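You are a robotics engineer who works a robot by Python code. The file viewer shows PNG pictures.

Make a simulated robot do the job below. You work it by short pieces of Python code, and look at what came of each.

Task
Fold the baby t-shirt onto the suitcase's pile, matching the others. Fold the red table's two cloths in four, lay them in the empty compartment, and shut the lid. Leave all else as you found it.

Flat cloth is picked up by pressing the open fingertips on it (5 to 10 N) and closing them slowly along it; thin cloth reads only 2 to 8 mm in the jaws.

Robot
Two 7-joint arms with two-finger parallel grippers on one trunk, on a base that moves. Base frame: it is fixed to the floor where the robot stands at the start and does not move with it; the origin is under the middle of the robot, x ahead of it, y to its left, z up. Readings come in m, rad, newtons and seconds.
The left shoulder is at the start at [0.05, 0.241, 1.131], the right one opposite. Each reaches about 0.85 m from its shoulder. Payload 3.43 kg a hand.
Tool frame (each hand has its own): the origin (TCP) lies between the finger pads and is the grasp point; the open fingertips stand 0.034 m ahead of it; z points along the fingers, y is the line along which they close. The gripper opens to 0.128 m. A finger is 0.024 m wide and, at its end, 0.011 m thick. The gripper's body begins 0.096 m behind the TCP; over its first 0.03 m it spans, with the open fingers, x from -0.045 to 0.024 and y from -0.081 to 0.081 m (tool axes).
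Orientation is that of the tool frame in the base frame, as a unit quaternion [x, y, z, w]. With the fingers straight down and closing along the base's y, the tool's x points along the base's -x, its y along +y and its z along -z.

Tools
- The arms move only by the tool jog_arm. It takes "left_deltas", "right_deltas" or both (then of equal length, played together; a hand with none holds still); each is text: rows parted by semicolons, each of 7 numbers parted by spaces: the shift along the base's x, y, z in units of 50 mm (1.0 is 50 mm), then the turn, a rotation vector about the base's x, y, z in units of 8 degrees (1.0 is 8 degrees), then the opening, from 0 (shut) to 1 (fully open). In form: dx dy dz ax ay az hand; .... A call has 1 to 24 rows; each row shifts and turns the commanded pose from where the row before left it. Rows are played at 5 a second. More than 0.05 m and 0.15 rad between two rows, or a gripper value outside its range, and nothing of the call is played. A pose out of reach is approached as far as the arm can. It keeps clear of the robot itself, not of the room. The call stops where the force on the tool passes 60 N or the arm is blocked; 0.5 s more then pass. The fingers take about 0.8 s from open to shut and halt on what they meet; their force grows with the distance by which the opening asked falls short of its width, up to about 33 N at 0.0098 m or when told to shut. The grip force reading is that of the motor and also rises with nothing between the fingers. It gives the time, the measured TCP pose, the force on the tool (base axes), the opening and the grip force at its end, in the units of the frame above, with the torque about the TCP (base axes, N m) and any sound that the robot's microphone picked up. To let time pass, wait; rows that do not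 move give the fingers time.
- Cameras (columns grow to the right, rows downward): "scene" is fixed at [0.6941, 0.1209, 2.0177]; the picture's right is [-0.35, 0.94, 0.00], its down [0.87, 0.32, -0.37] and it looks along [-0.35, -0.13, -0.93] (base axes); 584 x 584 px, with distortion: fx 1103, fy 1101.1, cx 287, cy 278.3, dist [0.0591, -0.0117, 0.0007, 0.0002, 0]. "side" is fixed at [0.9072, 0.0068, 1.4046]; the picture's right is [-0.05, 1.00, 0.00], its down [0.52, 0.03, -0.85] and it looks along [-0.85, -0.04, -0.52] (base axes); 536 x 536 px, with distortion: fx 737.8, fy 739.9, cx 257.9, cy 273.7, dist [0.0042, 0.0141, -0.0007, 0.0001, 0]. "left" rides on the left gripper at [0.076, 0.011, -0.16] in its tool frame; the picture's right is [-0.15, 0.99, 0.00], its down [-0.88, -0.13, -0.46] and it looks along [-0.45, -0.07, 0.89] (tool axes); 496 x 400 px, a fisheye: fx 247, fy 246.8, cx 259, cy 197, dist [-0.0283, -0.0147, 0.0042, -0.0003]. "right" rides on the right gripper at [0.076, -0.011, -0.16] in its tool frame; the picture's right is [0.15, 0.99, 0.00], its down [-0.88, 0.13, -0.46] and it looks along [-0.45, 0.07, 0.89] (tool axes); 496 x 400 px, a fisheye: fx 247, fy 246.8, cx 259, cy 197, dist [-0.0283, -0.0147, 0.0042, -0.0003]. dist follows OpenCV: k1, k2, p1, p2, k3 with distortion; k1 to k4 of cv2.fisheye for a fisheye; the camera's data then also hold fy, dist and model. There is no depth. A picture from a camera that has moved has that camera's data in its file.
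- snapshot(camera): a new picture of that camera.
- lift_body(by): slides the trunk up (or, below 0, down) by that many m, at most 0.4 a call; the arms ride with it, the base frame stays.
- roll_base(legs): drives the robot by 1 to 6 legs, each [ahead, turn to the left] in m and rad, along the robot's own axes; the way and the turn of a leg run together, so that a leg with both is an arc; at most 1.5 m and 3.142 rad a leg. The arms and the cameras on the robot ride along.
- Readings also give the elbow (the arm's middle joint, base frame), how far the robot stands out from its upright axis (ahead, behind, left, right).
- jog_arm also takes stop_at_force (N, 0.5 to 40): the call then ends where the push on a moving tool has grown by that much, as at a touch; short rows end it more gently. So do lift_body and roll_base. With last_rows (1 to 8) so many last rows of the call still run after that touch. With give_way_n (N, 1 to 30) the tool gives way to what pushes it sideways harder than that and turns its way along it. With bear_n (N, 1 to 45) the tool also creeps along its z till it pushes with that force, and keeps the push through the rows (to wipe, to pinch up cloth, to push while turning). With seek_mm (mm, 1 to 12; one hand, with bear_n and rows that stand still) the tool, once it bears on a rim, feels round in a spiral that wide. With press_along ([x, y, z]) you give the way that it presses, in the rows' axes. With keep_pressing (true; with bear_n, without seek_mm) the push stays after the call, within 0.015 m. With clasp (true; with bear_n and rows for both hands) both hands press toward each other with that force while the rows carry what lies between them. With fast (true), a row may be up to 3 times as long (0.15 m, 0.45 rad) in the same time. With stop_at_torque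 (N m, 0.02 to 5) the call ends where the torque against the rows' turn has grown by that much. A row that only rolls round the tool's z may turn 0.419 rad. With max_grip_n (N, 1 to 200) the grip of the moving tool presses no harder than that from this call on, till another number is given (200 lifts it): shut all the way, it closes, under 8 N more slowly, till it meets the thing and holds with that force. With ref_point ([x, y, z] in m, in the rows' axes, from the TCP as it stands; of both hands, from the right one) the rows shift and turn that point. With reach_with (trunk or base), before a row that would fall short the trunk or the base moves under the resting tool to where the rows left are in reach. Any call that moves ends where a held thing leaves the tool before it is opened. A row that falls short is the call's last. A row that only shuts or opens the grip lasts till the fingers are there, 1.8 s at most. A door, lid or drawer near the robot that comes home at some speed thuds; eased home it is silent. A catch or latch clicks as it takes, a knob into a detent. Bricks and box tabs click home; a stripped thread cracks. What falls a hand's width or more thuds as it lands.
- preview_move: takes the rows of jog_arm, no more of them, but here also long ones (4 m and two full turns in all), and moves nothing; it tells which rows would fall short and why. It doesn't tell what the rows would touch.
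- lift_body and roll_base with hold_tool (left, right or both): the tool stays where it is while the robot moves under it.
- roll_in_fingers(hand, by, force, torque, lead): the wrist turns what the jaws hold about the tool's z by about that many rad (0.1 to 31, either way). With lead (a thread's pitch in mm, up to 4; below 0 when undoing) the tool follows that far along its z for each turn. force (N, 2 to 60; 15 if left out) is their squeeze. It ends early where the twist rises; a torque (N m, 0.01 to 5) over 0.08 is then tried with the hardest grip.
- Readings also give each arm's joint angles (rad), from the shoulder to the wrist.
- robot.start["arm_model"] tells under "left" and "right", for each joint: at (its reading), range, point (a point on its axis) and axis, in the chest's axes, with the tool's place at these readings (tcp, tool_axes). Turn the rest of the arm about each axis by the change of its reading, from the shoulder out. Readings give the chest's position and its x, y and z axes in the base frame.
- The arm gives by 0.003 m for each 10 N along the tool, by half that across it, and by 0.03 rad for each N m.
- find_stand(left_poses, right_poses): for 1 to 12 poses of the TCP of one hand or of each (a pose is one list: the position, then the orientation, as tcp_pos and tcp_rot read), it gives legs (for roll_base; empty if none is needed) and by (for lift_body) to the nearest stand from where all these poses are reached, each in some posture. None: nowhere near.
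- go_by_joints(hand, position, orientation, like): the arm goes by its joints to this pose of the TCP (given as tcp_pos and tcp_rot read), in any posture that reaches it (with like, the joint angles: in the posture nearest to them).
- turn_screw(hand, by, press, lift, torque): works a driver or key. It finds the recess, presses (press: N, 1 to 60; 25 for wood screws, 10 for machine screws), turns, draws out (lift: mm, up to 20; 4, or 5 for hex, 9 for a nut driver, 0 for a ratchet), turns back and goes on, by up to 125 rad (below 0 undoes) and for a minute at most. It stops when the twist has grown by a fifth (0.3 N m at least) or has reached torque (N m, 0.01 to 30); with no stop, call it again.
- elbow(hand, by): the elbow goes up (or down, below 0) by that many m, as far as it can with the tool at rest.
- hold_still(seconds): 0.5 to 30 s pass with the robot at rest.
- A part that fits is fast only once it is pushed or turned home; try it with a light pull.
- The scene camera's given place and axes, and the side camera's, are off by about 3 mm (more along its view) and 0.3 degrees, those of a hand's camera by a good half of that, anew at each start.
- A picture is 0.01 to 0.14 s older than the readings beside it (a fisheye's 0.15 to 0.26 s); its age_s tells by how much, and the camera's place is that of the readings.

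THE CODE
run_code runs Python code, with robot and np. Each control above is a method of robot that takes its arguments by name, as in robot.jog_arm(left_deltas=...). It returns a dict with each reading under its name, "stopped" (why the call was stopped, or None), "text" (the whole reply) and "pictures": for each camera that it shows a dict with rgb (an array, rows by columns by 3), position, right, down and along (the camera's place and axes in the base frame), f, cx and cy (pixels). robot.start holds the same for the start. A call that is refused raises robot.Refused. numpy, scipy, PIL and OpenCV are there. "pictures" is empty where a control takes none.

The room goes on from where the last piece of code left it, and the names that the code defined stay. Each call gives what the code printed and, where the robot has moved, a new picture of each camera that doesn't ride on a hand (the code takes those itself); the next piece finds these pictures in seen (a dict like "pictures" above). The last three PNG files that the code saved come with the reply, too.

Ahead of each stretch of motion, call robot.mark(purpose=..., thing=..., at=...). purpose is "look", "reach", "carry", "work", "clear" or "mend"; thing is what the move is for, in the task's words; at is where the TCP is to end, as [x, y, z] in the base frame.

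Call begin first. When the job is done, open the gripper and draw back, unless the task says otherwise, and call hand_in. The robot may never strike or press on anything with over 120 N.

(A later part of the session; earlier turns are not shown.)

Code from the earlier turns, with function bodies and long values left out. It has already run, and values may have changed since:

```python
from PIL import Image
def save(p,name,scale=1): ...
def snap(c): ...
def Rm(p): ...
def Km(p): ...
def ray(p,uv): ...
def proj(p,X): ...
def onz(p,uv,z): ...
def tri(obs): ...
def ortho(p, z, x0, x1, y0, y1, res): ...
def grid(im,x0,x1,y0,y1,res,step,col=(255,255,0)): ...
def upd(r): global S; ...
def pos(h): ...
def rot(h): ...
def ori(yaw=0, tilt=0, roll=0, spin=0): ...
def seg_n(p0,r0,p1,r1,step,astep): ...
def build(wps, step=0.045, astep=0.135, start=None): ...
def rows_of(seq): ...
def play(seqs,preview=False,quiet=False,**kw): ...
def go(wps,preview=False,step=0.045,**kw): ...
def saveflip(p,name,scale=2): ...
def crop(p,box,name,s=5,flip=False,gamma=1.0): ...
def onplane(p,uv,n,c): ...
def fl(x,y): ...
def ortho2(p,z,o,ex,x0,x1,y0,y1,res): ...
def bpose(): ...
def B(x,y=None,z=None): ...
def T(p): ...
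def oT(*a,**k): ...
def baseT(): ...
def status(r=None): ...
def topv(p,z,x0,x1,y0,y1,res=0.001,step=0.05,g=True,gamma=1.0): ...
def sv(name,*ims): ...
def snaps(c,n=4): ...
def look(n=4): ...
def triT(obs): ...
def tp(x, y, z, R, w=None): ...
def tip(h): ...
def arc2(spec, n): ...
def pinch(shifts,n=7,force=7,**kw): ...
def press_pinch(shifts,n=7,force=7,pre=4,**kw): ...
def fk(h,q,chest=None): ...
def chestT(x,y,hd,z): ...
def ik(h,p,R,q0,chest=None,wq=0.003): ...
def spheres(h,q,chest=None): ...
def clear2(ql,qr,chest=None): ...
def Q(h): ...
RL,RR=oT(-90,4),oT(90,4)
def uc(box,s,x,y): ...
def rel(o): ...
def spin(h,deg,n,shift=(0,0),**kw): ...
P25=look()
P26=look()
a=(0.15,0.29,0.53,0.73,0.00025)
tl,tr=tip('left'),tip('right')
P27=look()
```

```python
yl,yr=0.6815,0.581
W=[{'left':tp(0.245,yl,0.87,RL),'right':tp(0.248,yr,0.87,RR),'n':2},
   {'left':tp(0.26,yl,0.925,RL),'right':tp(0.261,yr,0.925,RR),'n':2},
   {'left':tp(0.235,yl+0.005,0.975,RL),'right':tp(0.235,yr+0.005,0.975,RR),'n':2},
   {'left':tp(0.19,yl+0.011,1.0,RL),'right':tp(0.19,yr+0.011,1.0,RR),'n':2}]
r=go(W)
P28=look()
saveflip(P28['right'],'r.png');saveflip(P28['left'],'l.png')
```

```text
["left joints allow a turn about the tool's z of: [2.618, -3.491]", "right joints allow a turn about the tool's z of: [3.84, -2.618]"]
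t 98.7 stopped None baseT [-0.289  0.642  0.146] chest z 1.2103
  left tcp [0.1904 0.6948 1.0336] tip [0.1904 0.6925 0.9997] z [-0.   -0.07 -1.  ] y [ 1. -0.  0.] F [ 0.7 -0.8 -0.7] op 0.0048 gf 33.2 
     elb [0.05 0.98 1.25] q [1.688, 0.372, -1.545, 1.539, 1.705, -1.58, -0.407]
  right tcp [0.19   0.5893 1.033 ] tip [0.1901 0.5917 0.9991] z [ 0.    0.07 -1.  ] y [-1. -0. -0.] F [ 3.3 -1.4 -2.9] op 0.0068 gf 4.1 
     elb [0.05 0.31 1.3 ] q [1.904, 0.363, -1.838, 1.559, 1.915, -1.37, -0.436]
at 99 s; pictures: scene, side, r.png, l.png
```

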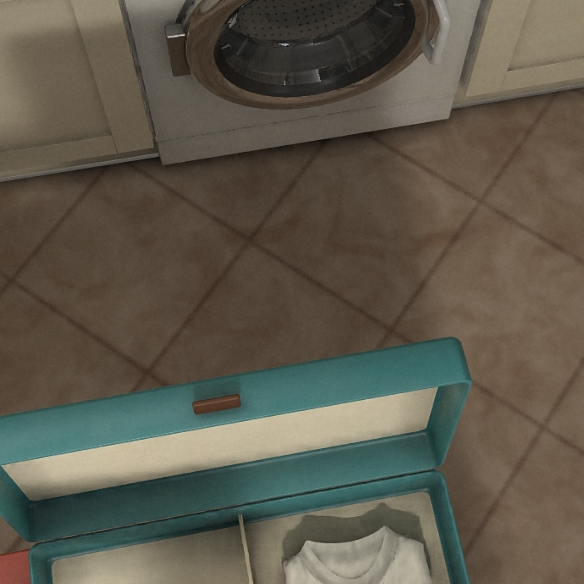

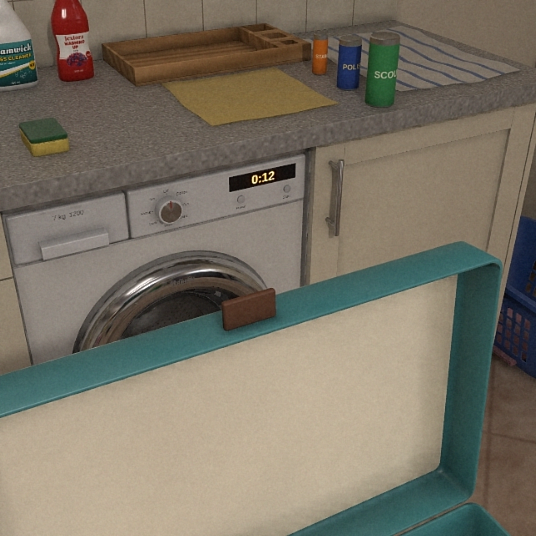

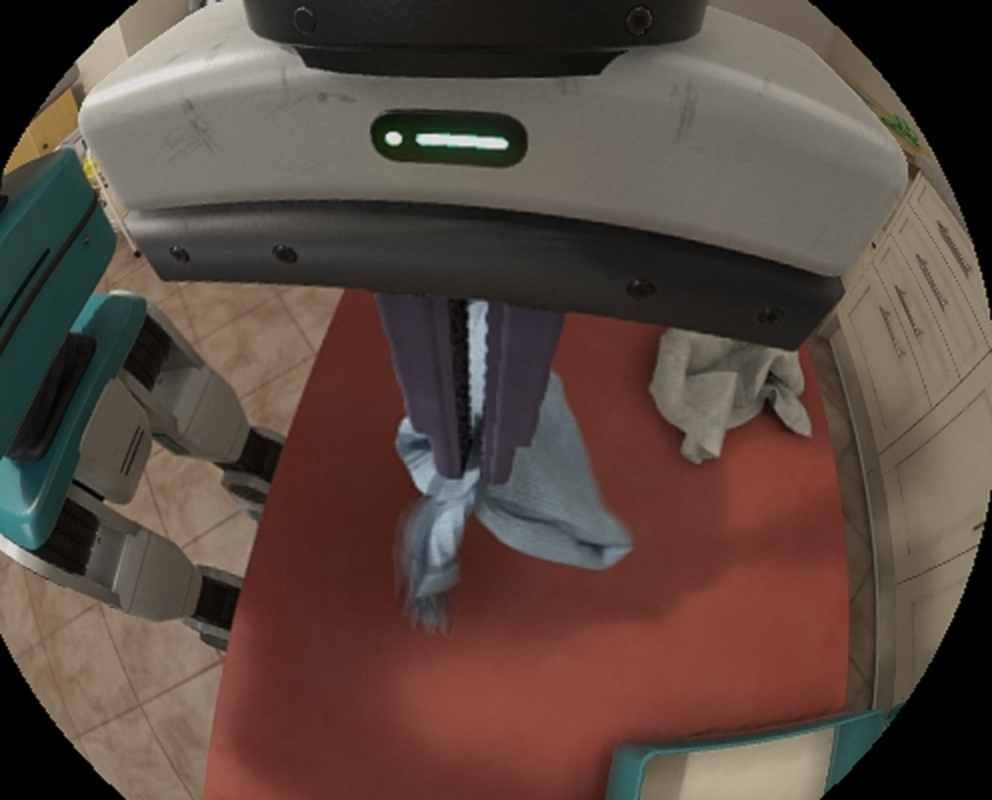

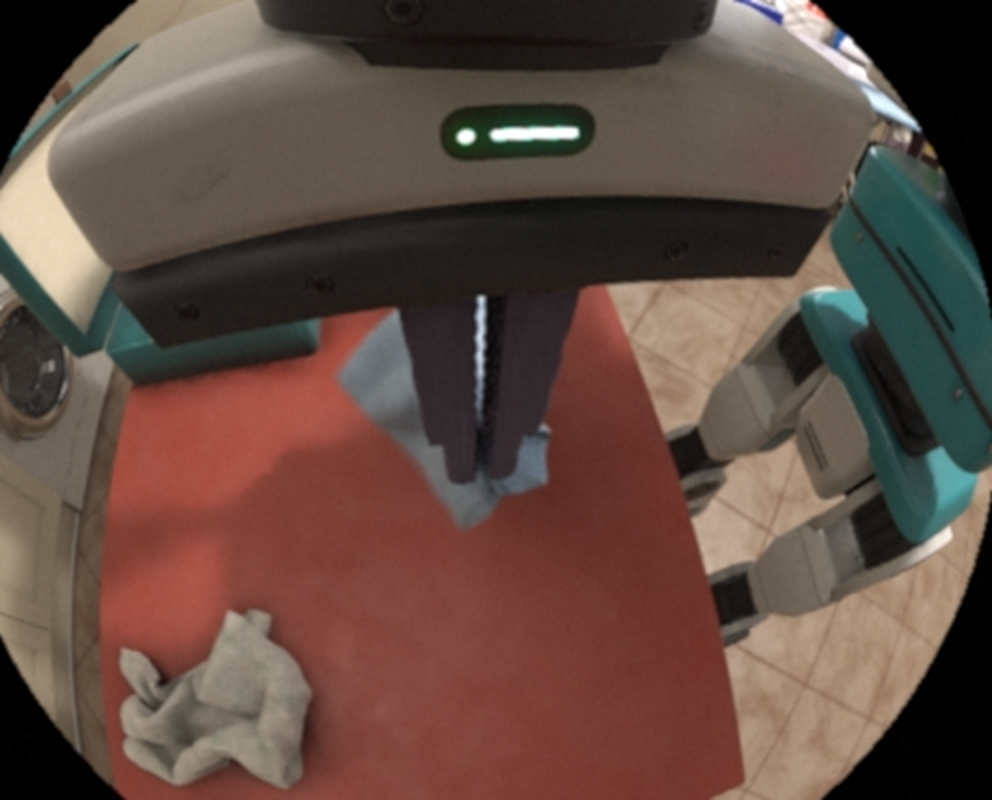

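```python
P28=look()
sv('c28.png',*[np.array(crop(P28[c],(160,50,360,260),None,4,flip=True,gamma=0.75)) for c in('left','right')])
```

```text
at 101 s; pictures: c28.png
```

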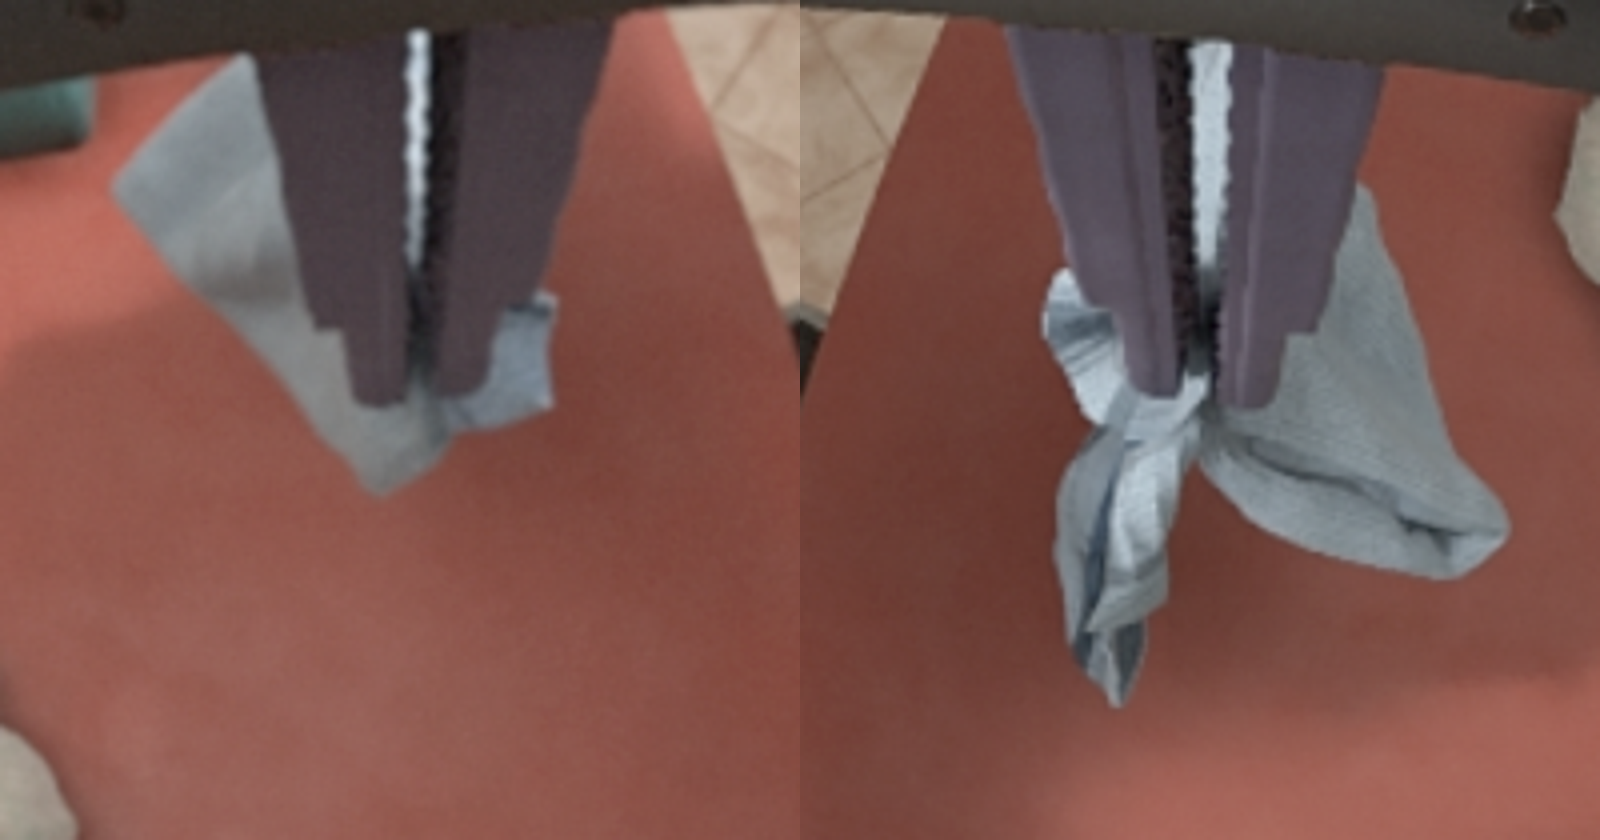

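```python
def both(x,z,lean,yl=0.69,yr=0.589,w=None,n=1,tilt=4):
    # lean>0: fingers point away from the robot
    return {'left':tp(x,yl,z,oT(-90,tilt,lean),w),'right':tp(x,yr,z,oT(90,tilt,-lean),w),'n':n}
W=[both(0.08,0.96,-22,n=4),both(0.085,0.905,-25,n=3),both(0.12,0.875,-24,n=2),both(0.17,0.85,-18,n=3),both(0.23,0.828,-9,n=3),both(0.285,0.812,0,n=3)]
r=go(W,preview=True)
if 'every row' in r['text']:
    robot.mark(purpose='mend',thing='baby t-shirt',at=B(0.285,0.69,0.846).tolist())
    r=go(W[:2])
    P29=look(2)
    sv('c29.png',*[np.array(crop(P29[c],(130,50,390,260),None,3,flip=True,gamma=0.75)) for c in('left','right')])
```

```text
18 rows: every row is in reach
["left joints allow a turn about the tool's z of: [2.443, -3.84]", "right joints allow a turn about the tool's z of: [3.84, -2.443]"]
t 102.9 stopped None baseT [-0.288  0.642  0.146] chest z 1.212
  left tcp [0.0992 0.6926 0.9353] tip [0.0849 0.6904 0.9045] z [-0.42 -0.06 -0.91] y [ 0.91 -0.02 -0.42] F [ 0.9 -2.5 -0.3] op 0.0046 gf 33.1 
     elb [0.06 0.97 1.18] q [1.454, 0.349, -1.607, 1.494, 1.887, -1.611, -0.447]
  right tcp [0.0992 0.5877 0.935 ] tip [0.0847 0.5897 0.9043] z [-0.43  0.06 -0.9 ] y [-0.9  -0.03  0.43] F [ 2.4  0.2 -2.2] op 0.0065 gf 3.5 
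     elb [0.06 0.32 1.23] q [1.655, 0.332, -1.892, 1.499, 2.107, -1.431, -0.534]
at 103 s; pictures: scene, side, c29.png
```

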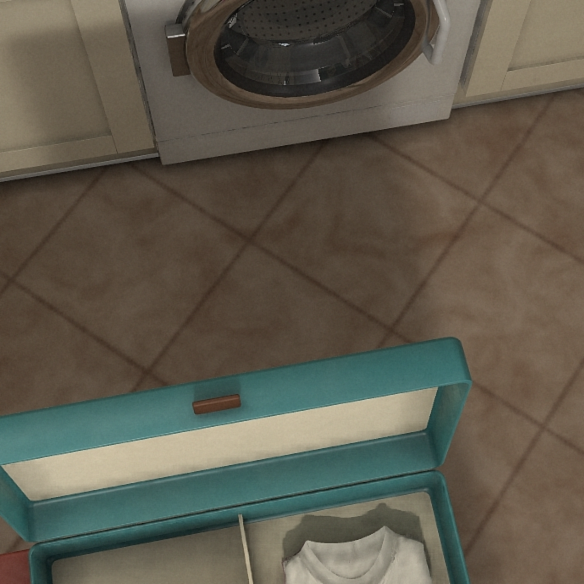

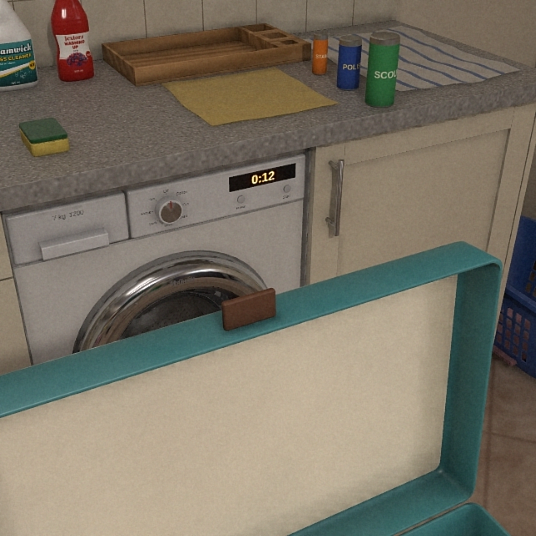

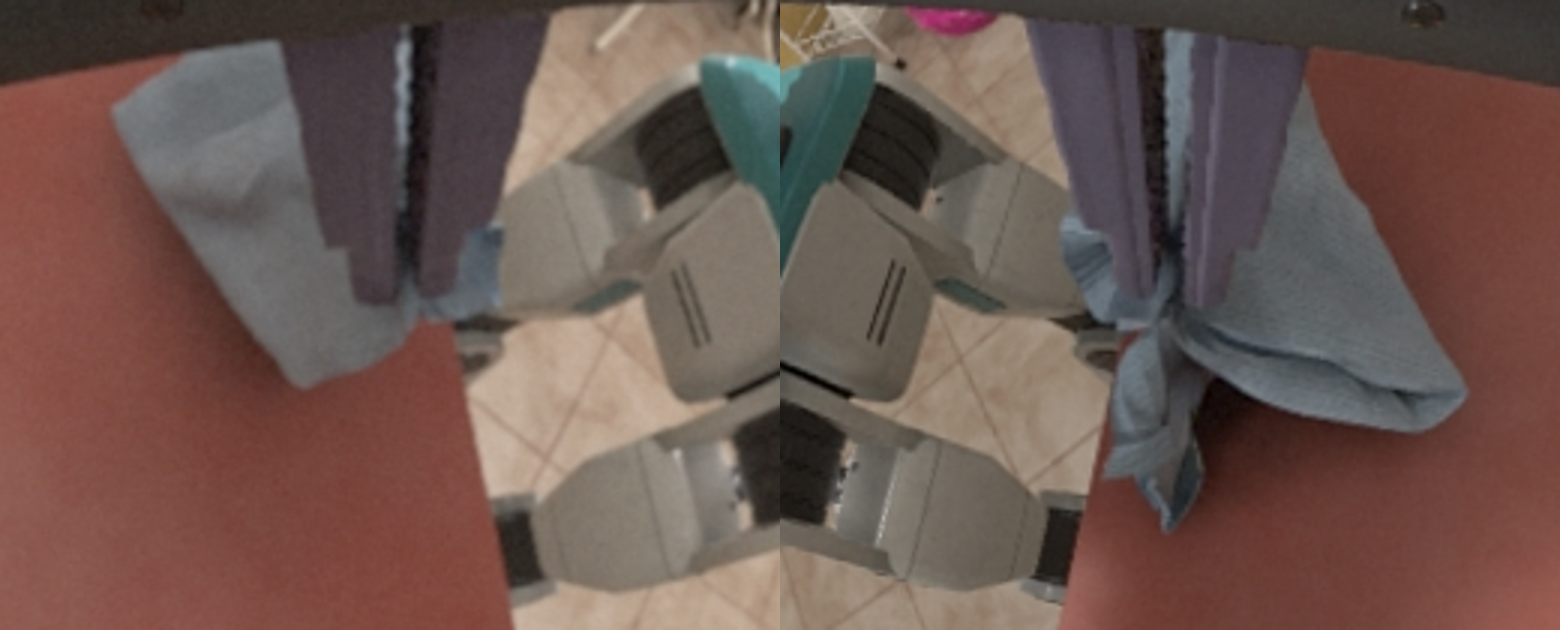

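```python
bx=(130,50,390,260)
print(triT([(P29['left'],uc(bx,3,113,108)),(P29['right'],uc(bx,3,687,392))]))
for z in(0.785,0.8): print(T(onz(P29['left'],[uc(bx,3,302,387)],z)),T(onz(P29['right'],[uc(bx,3,390,530),uc(bx,3,328,470)],z)))
```

```text
(array([0.1586, 0.5787, 0.8152]), [[1.4, 0.1], [1.8, 0.0]])
[[0.0733 0.6917 0.785 ]] [[0.0424 0.524  0.785 ]
 [0.0072 0.5468 0.785 ]]
[[0.0786 0.6963 0.8   ]] [[0.0496 0.523  0.8   ]
 [0.0162 0.5445 0.8   ]]
at 103 s; pictures: none, as the robot has not moved
```

```python
r=go([both(0.13,0.893,-22,n=3),both(0.19,0.885,-17,n=3)])
P30=look(2)
sv('c30.png',*[np.array(crop(P30[c],(130,50,390,260),None,3,flip=True,gamma=0.75)) for c in('left','right')])
a=(-0.02,0.36,0.46,0.78,0.0005)
sv('o30.png',topv(P30['left'],0.79,*a,0.04),topv(P30['right'],0.79,*a,0.04))
```

```text
["left joints allow a turn about the tool's z of: [2.269, -3.84]", "right joints allow a turn about the tool's z of: [4.014, -2.269]"]
t 105.1 stopped None baseT [-0.288  0.642  0.146] chest z 1.2097
  left tcp [0.2002 0.6924 0.9176] tip [0.19   0.69   0.8852] z [-0.3  -0.07 -0.95] y [ 0.95 -0.02 -0.3 ] F [ 0.3 -0.3  0.2] op 0.0046 gf 32.6 
     elb [0.07 0.93 1.18] q [1.468, 0.206, -1.625, 1.094, 1.794, -1.595, -0.709]
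  right tcp [0.2004 0.5857 0.918 ] tip [0.1905 0.588  0.8856] z [-0.29  0.07 -0.95] y [-0.96 -0.02  0.29] F [ 1.7 -0.9 -1.3] op 0.0065 gf 3.7 
     elb [0.07 0.36 1.22] q [1.614, 0.211, -1.888, 1.127, 2.023, -1.45, -0.738]
at 105 s; pictures: scene, side, c30.png, o30.png
```

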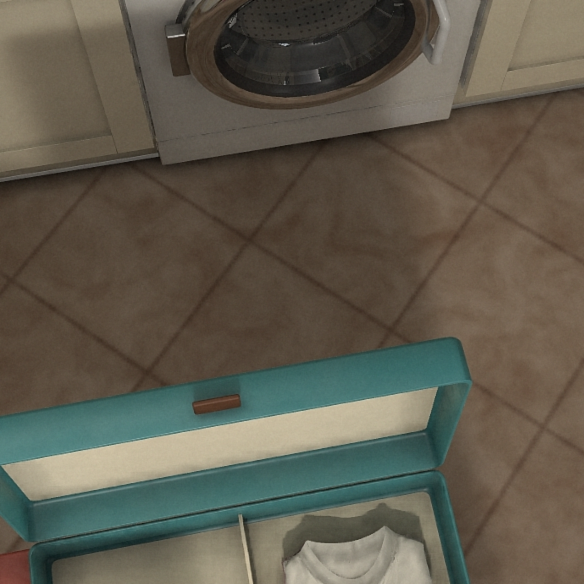

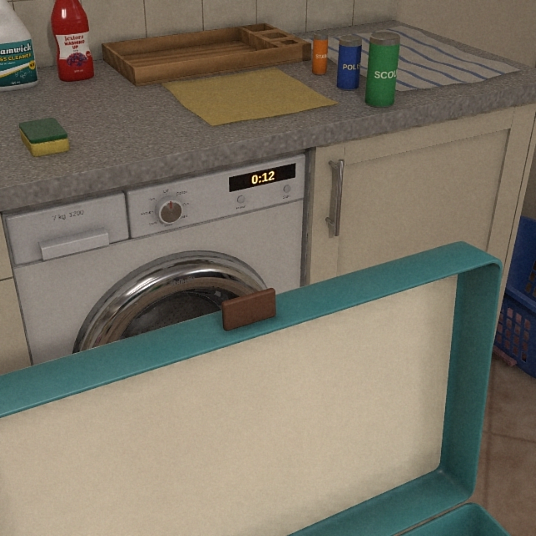

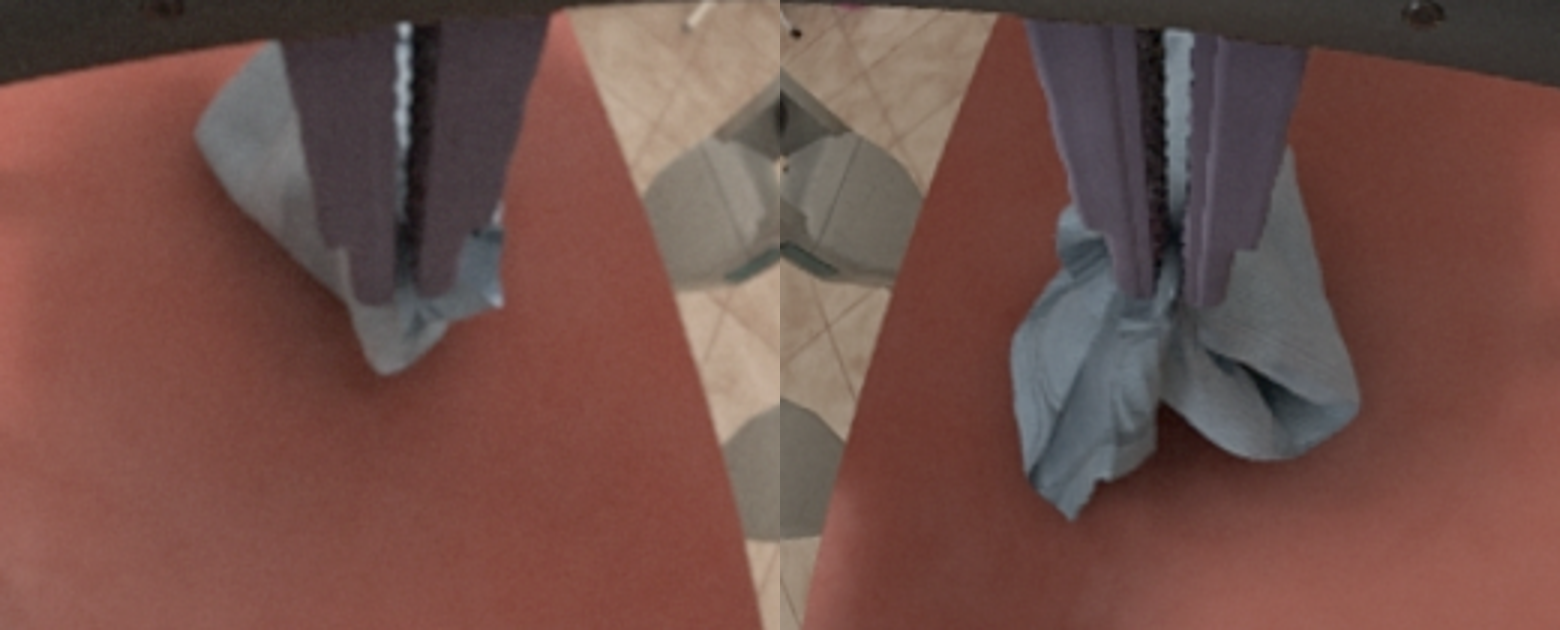

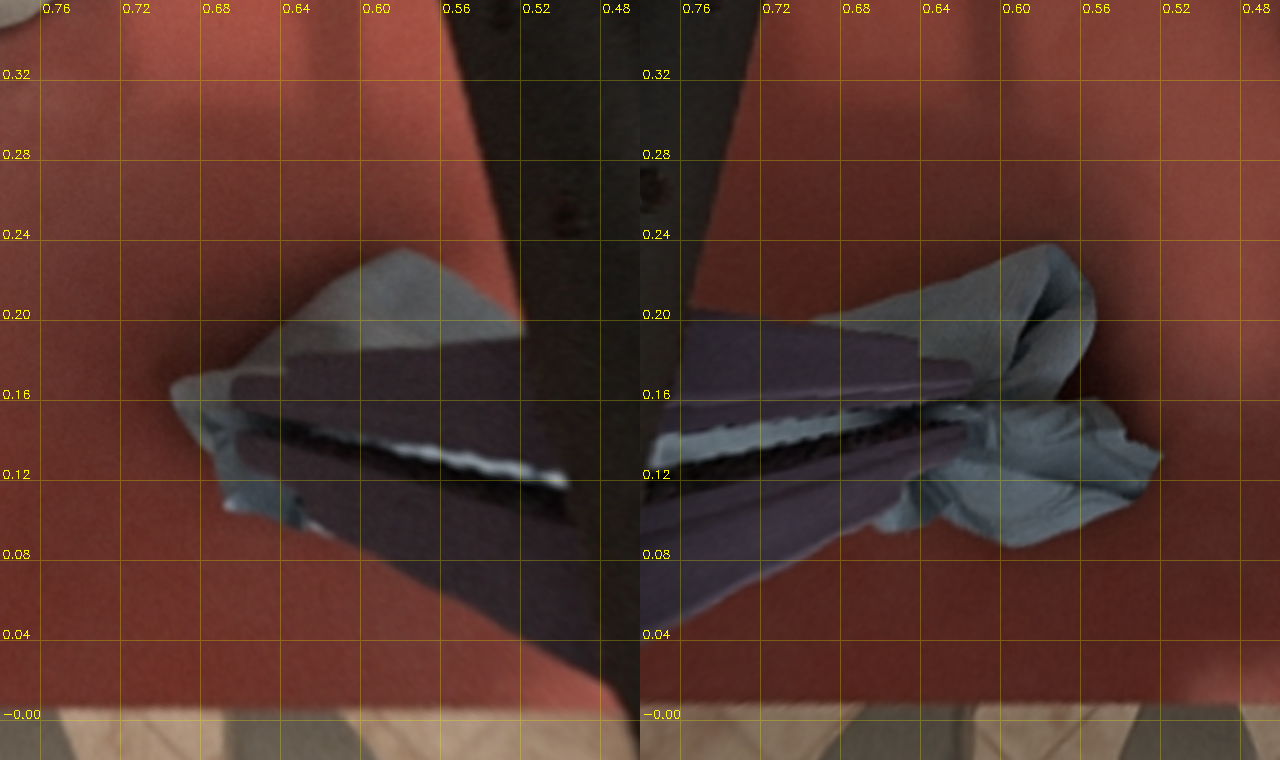

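```python
W=[both(0.205,0.872,-16,yl=0.687,yr=0.586,n=2),both(0.25,0.868,-10,yl=0.68,yr=0.579,n=3),both(0.29,0.86,-2,yl=0.675,yr=0.574,n=3)]
r=go(W)
P31=look(2)
sv('c31.png',*[np.array(crop(P31[c],(130,50,390,260),None,3,flip=True,gamma=0.75)) for c in('left','right')])
a=(0.02,0.40,0.46,0.78,0.0005)
sv('o31.png',topv(P31['left'],0.79,*a,0.04),topv(P31['right'],0.79,*a,0.04))
```

```text
["left joints allow a turn about the tool's z of: [2.094, -3.84]", "right joints allow a turn about the tool's z of: [4.014, -2.094]"]
t 107.5 stopped None baseT [-0.288  0.642  0.146] chest z 1.2097
  left tcp [0.2909 0.6772 0.8945] tip [0.2899 0.675  0.8606] z [-0.03 -0.07 -1.  ] y [ 1.   -0.01 -0.03] F [0.5 0.4 0.5] op 0.0046 gf 32.8 
     elb [0.07 0.88 1.18] q [1.468, 0.063, -1.677, 0.827, 1.641, -1.393, -0.822]
  right tcp [0.2914 0.5716 0.8944] tip [0.2903 0.574  0.8605] z [-0.03  0.07 -1.  ] y [-1.   -0.    0.03] F [ 1.5  0.5 -1.6] op 0.0045 gf 33.2 
     elb [0.07 0.37 1.21] q [1.585, 0.159, -1.927, 0.937, 1.873, -1.272, -0.84]
at 108 s; pictures: scene, side, c31.png, o31.png
```

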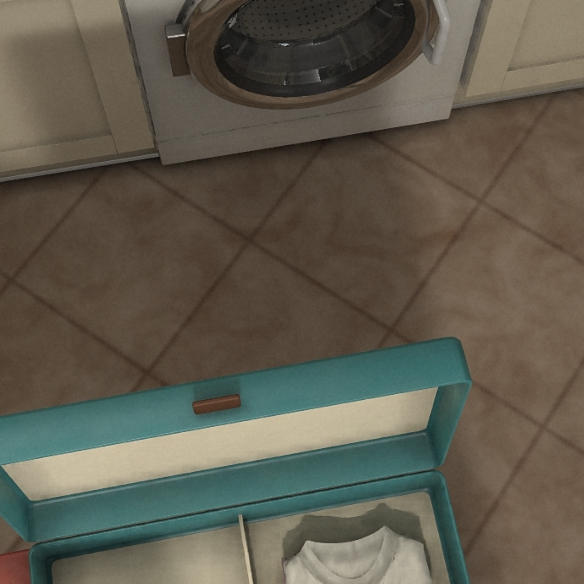

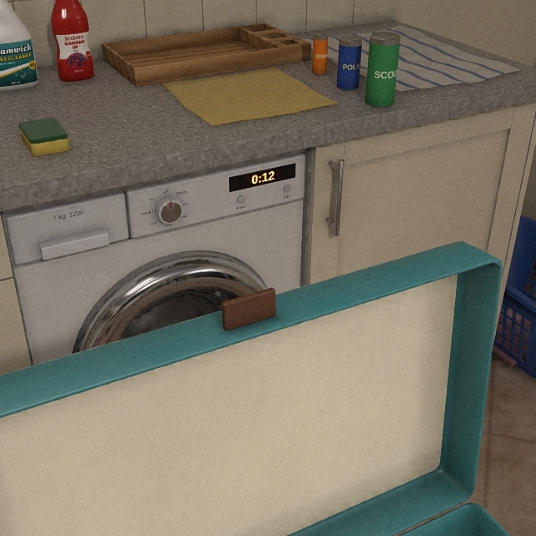

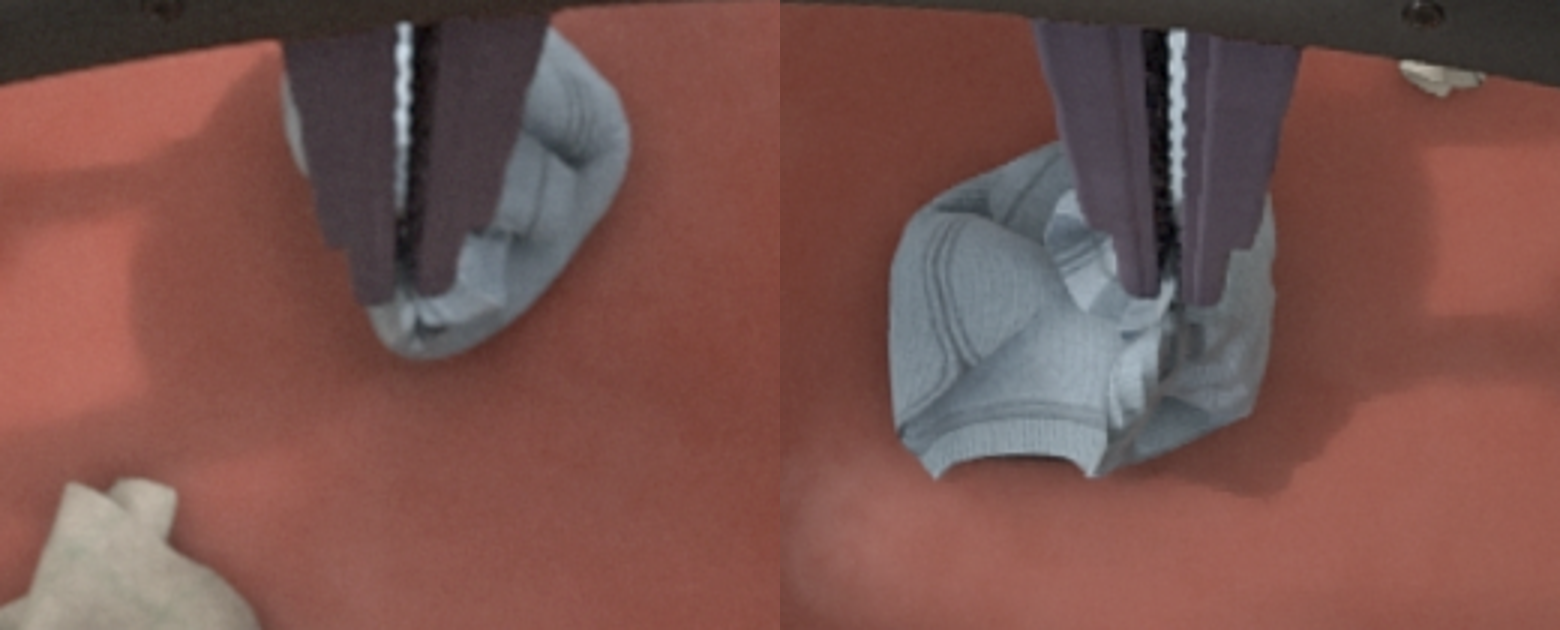

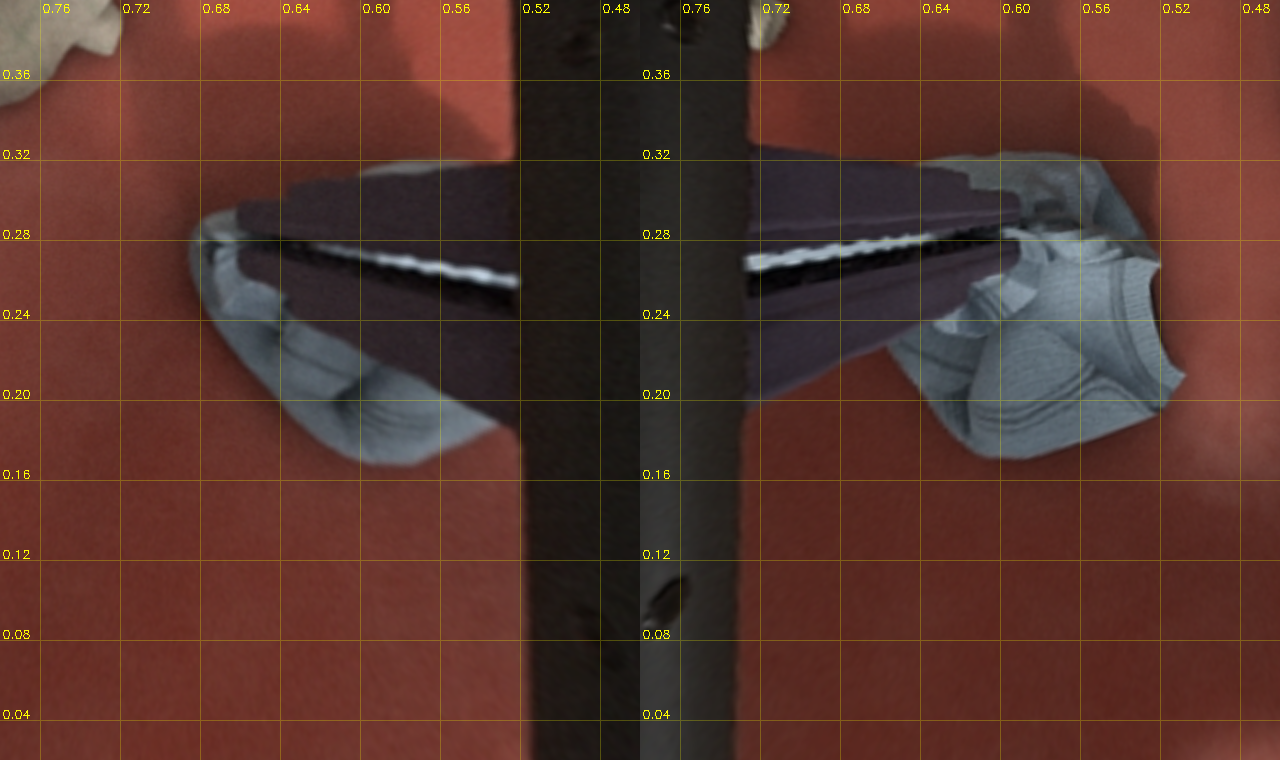

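```python
P31=look(8)
im=crop(P31['right'],(215,85,365,225),None,8,flip=True,gamma=1.0)
a=np.array(im).astype(float); a=np.clip((a-40)*1.9,0,255).astype(np.uint8)
Image.fromarray(a).save('c31b.png')
```

```text
at 108 s; pictures: c31b.png
```

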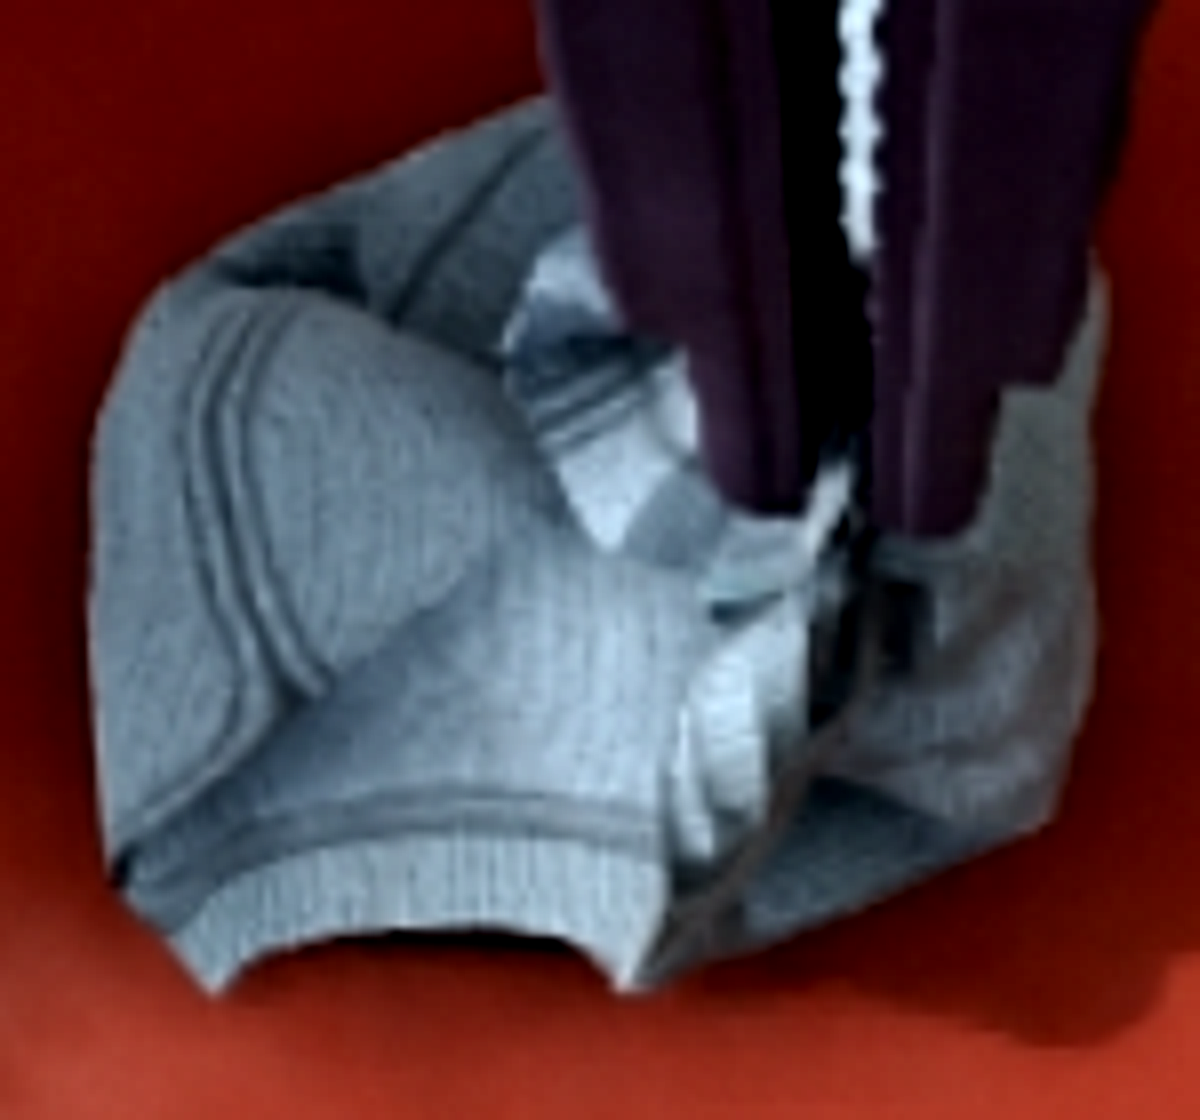

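```python
robot.mark(purpose='mend',thing='baby t-shirt',at=pos('right').tolist())
r=go([{'right':(None,None,0.014/0.128),'n':1},{'right':(None,None,0.014/0.128),'n':3}])
P32=look(3)
def enh(p,box,s): 
    a=np.array(crop(p,box,None,s,flip=True)).astype(float); return np.clip((a-30)*1.6,0,255).astype(np.uint8)
sv('c32.png',enh(P32['left'],(160,85,330,240),5),enh(P32['right'],(200,85,370,240),5))
```

```text
["right joints allow a turn about the tool's z of: [4.014, -2.094]"]
t 109.5 stopped None baseT [-0.288  0.642  0.146] chest z 1.2097
  left tcp [0.2909 0.6768 0.8945] tip [0.2897 0.6745 0.8606] z [-0.03 -0.07 -1.  ] y [ 1.   -0.   -0.03] F [-0.1  0.6  0.7] op 0.0046 gf 32.7 
     elb [0.07 0.88 1.18] q [1.466, 0.058, -1.676, 0.819, 1.642, -1.396, -0.826]
  right tcp [0.2911 0.572  0.8939] tip [0.29   0.5744 0.86  ] z [-0.03  0.07 -1.  ] y [-1.   -0.    0.03] F [ 1.8  0.2 -0.3] op 0.0135 gf 0.1 
     elb [0.07 0.37 1.21] q [1.583, 0.157, -1.925, 0.934, 1.873, -1.274, -0.841]
at 110 s; pictures: scene, side, c32.png
```

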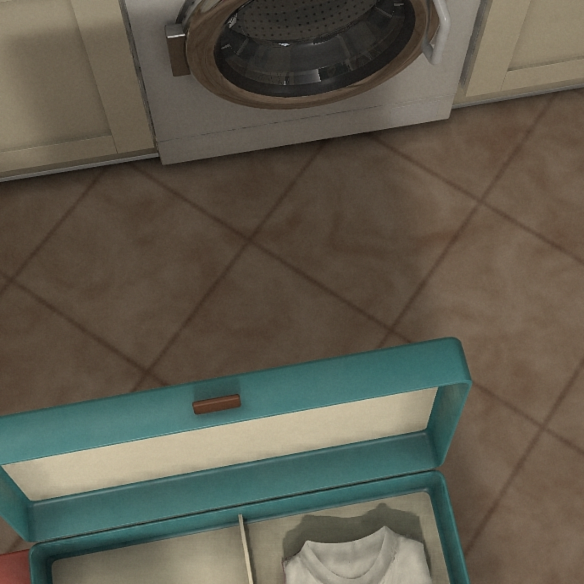

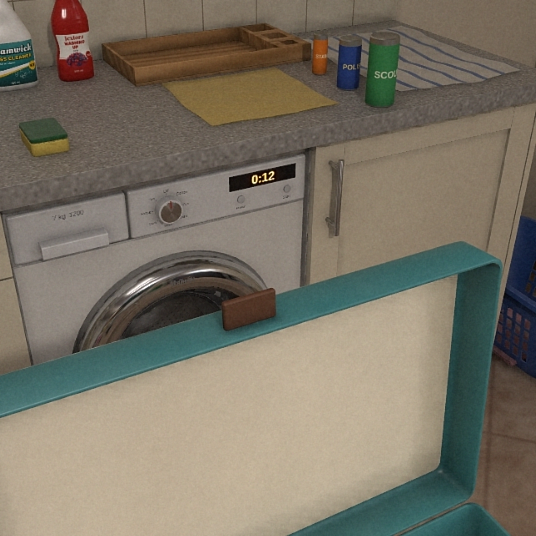

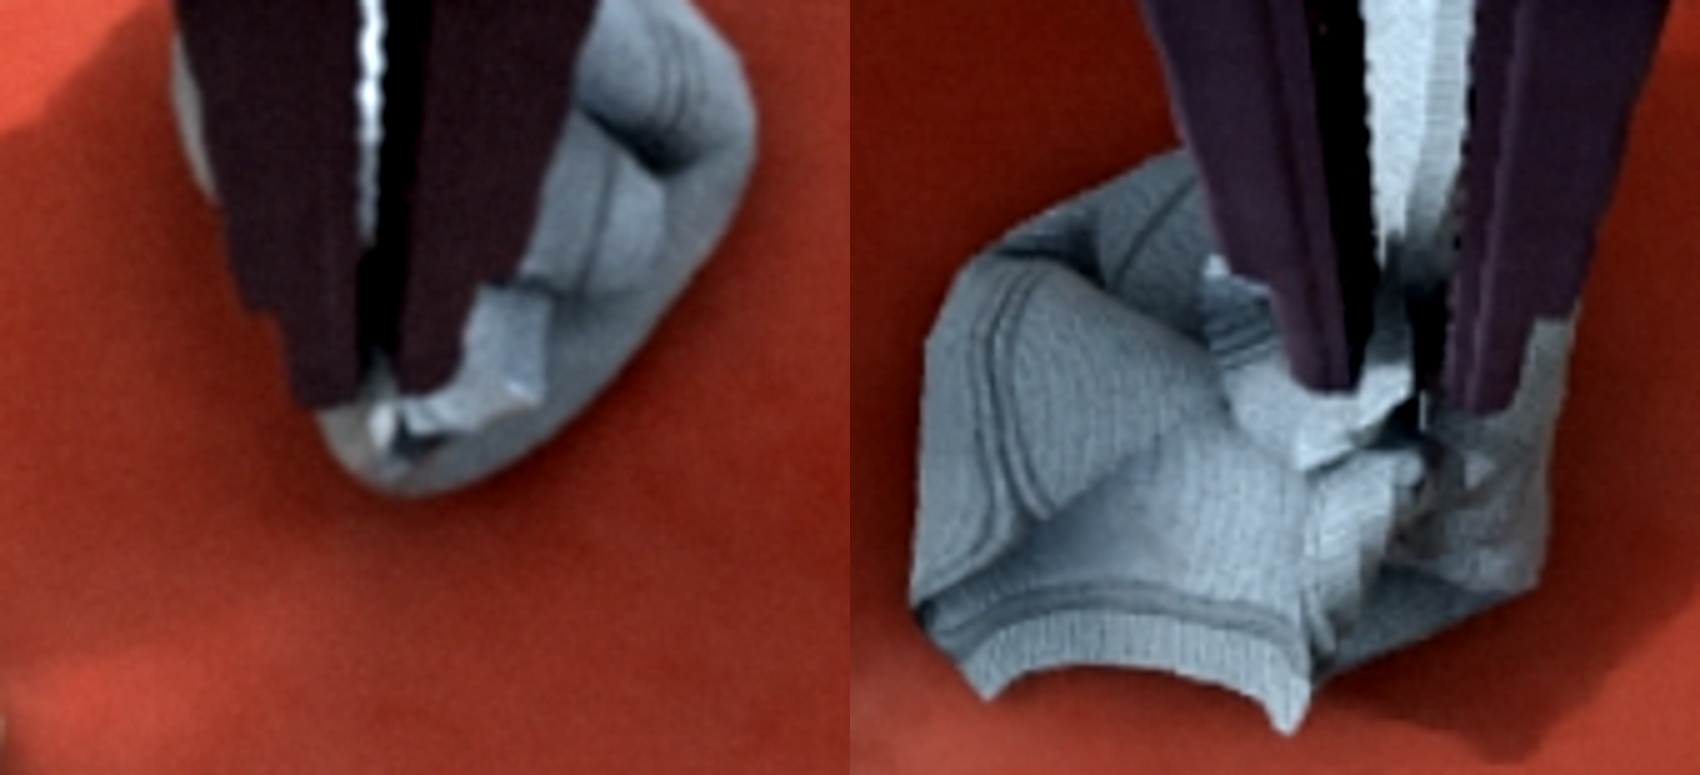

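```python
r=go([{'right':(None,None,0.0),'n':1},{'right':(None,None,0.0),'n':3}],quiet=True)
r=go([both(0.305,0.905,0,yl=0.675,yr=0.574,n=4)])
P33=look(3)
sv('c33.png',enh(P33['left'],(160,60,330,240),5),enh(P33['right'],(200,60,370,240),5))
```

```text
["right joints allow a turn about the tool's z of: [4.014, -2.094]"]
["left joints allow a turn about the tool's z of: [2.094, -3.84]", "right joints allow a turn about the tool's z of: [4.014, -2.094]"]
t 116.5 stopped None baseT [-0.288  0.642  0.146] chest z 1.2123
  left tcp [0.3055 0.6775 0.9388] tip [0.3055 0.6753 0.9049] z [-0.   -0.07 -1.  ] y [ 1. -0. -0.] F [ 0.7 -1.1 -1.2] op 0.0046 gf 32.9 
     elb [0.07 0.88 1.2 ] q [1.529, 0.049, -1.641, 0.791, 1.642, -1.449, -0.843]
  right tcp [0.3046 0.5716 0.9393] tip [0.3045 0.5738 0.9054] z [-0.    0.06 -1.  ] y [-1. -0.  0.] F [ 3.2 -1.3 -2.2] op 0.0043 gf 3.9 
     elb [0.07 0.37 1.23] q [1.653, 0.152, -1.909, 0.918, 1.892, -1.325, -0.852]
at 117 s; pictures: scene, side, c33.png
```

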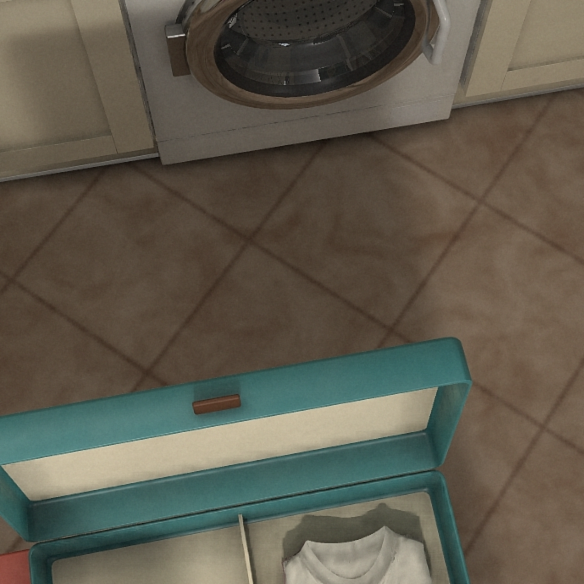

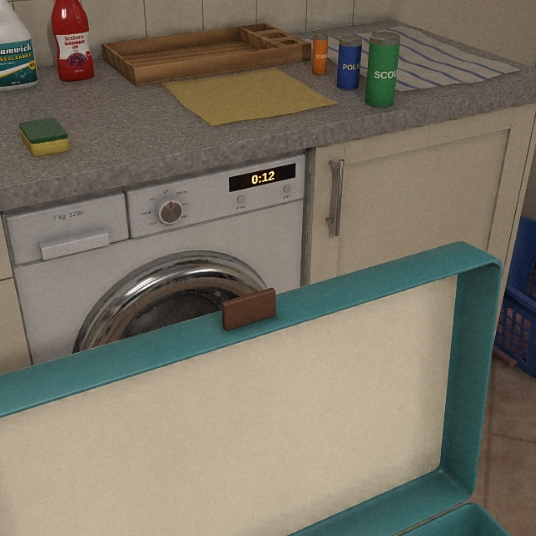

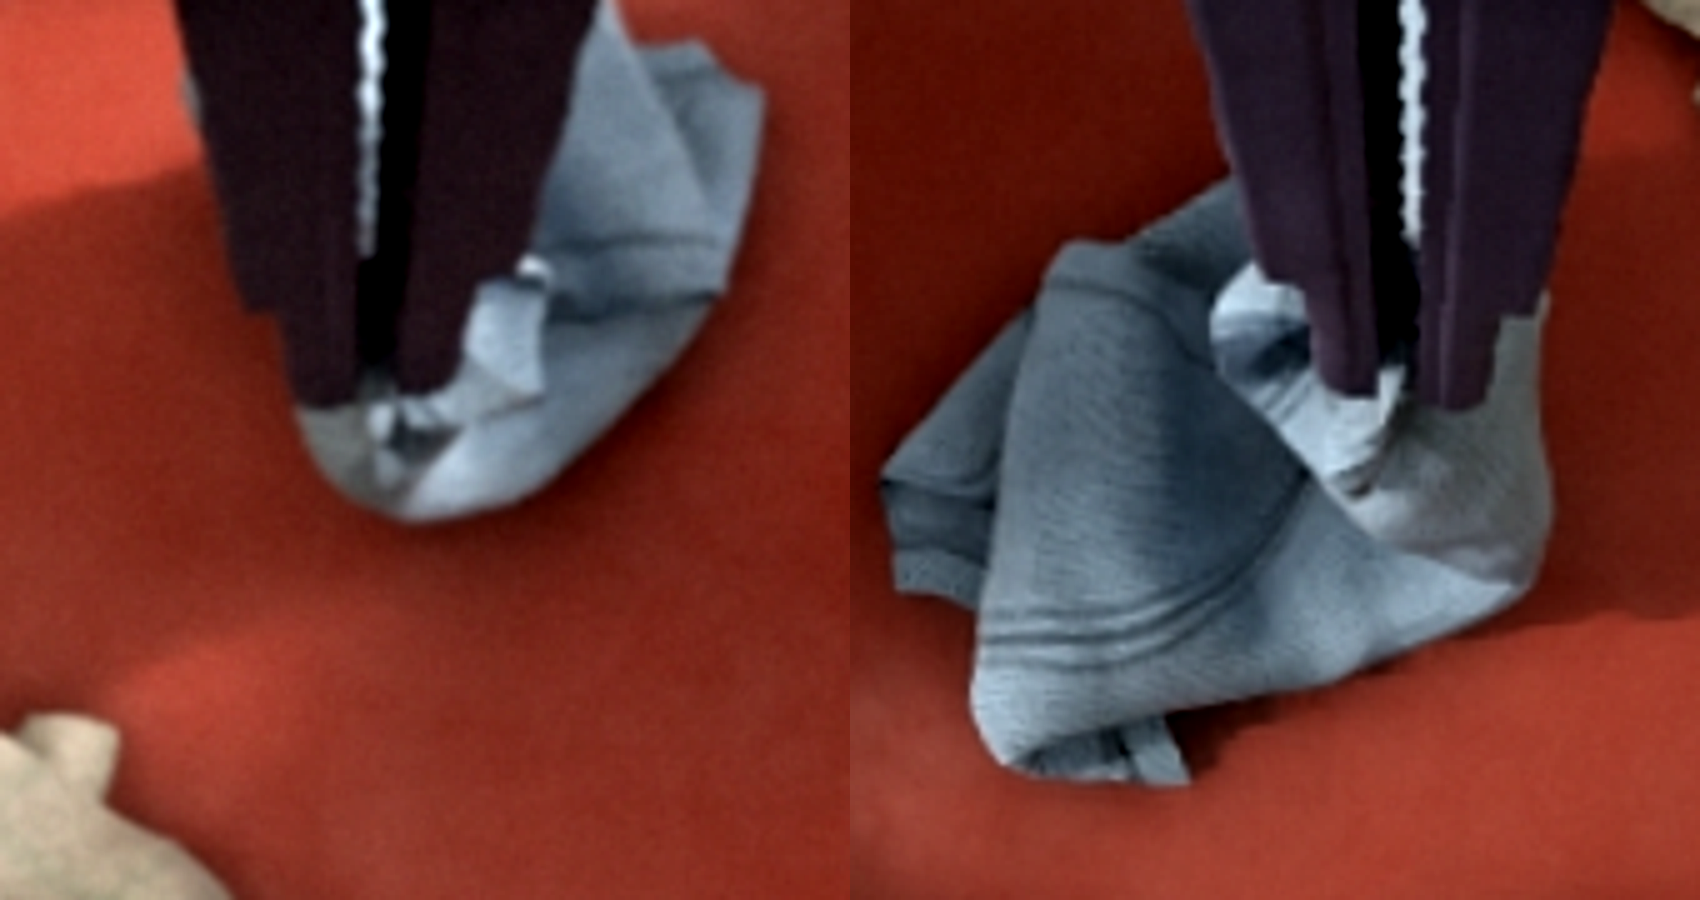

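```python
a=(0.05,0.45,0.44,0.78,0.0005)
im0=topv(P33['right'],0.79,*a,0.04)
W=[both(0.35,0.925,11,yl=0.675,yr=0.574,n=3),both(0.41,0.92,24,yl=0.672,yr=0.571,n=4)]
r=go(W,preview=True)
if 'every row' in r['text']:
    r=go(W)
    P34=look(3)
    sv('o34.png',im0,topv(P34['left'],0.79,*a,0.04),topv(P34['right'],0.79,*a,0.04))
    sv('c34.png',enh(P34['left'],(130,60,330,240),4),enh(P34['right'],(200,60,400,240),4))
```

```text
7 rows: every row is in reach
["left joints allow a turn about the tool's z of: [2.269, -3.665]", "right joints allow a turn about the tool's z of: [3.665, -2.269]"]
t 119.0 stopped None baseT [-0.288  0.642  0.146] chest z 1.2102
  left tcp [0.3959 0.6743 0.951 ] tip [0.4099 0.6721 0.9201] z [ 0.41 -0.07 -0.91] y [0.91 0.03 0.41] F [ 0.6  1.2 -0.9] op 0.0044 gf 33.2 
     elb [0.07 0.88 1.2 ] q [1.555, 0.061, -1.728, 0.845, 1.393, -1.1, -0.702]
  right tcp [0.3971 0.569  0.9502] tip [0.411  0.5712 0.9192] z [ 0.41  0.07 -0.91] y [-0.91  0.03 -0.41] F [ 3.9 -1.5 -1.3] op 0.0043 gf 3.6 
     elb [0.07 0.37 1.24] q [1.682, 0.159, -1.997, 0.958, 1.627, -0.963, -0.7]
at 119 s; pictures: scene, side, c34.png
```

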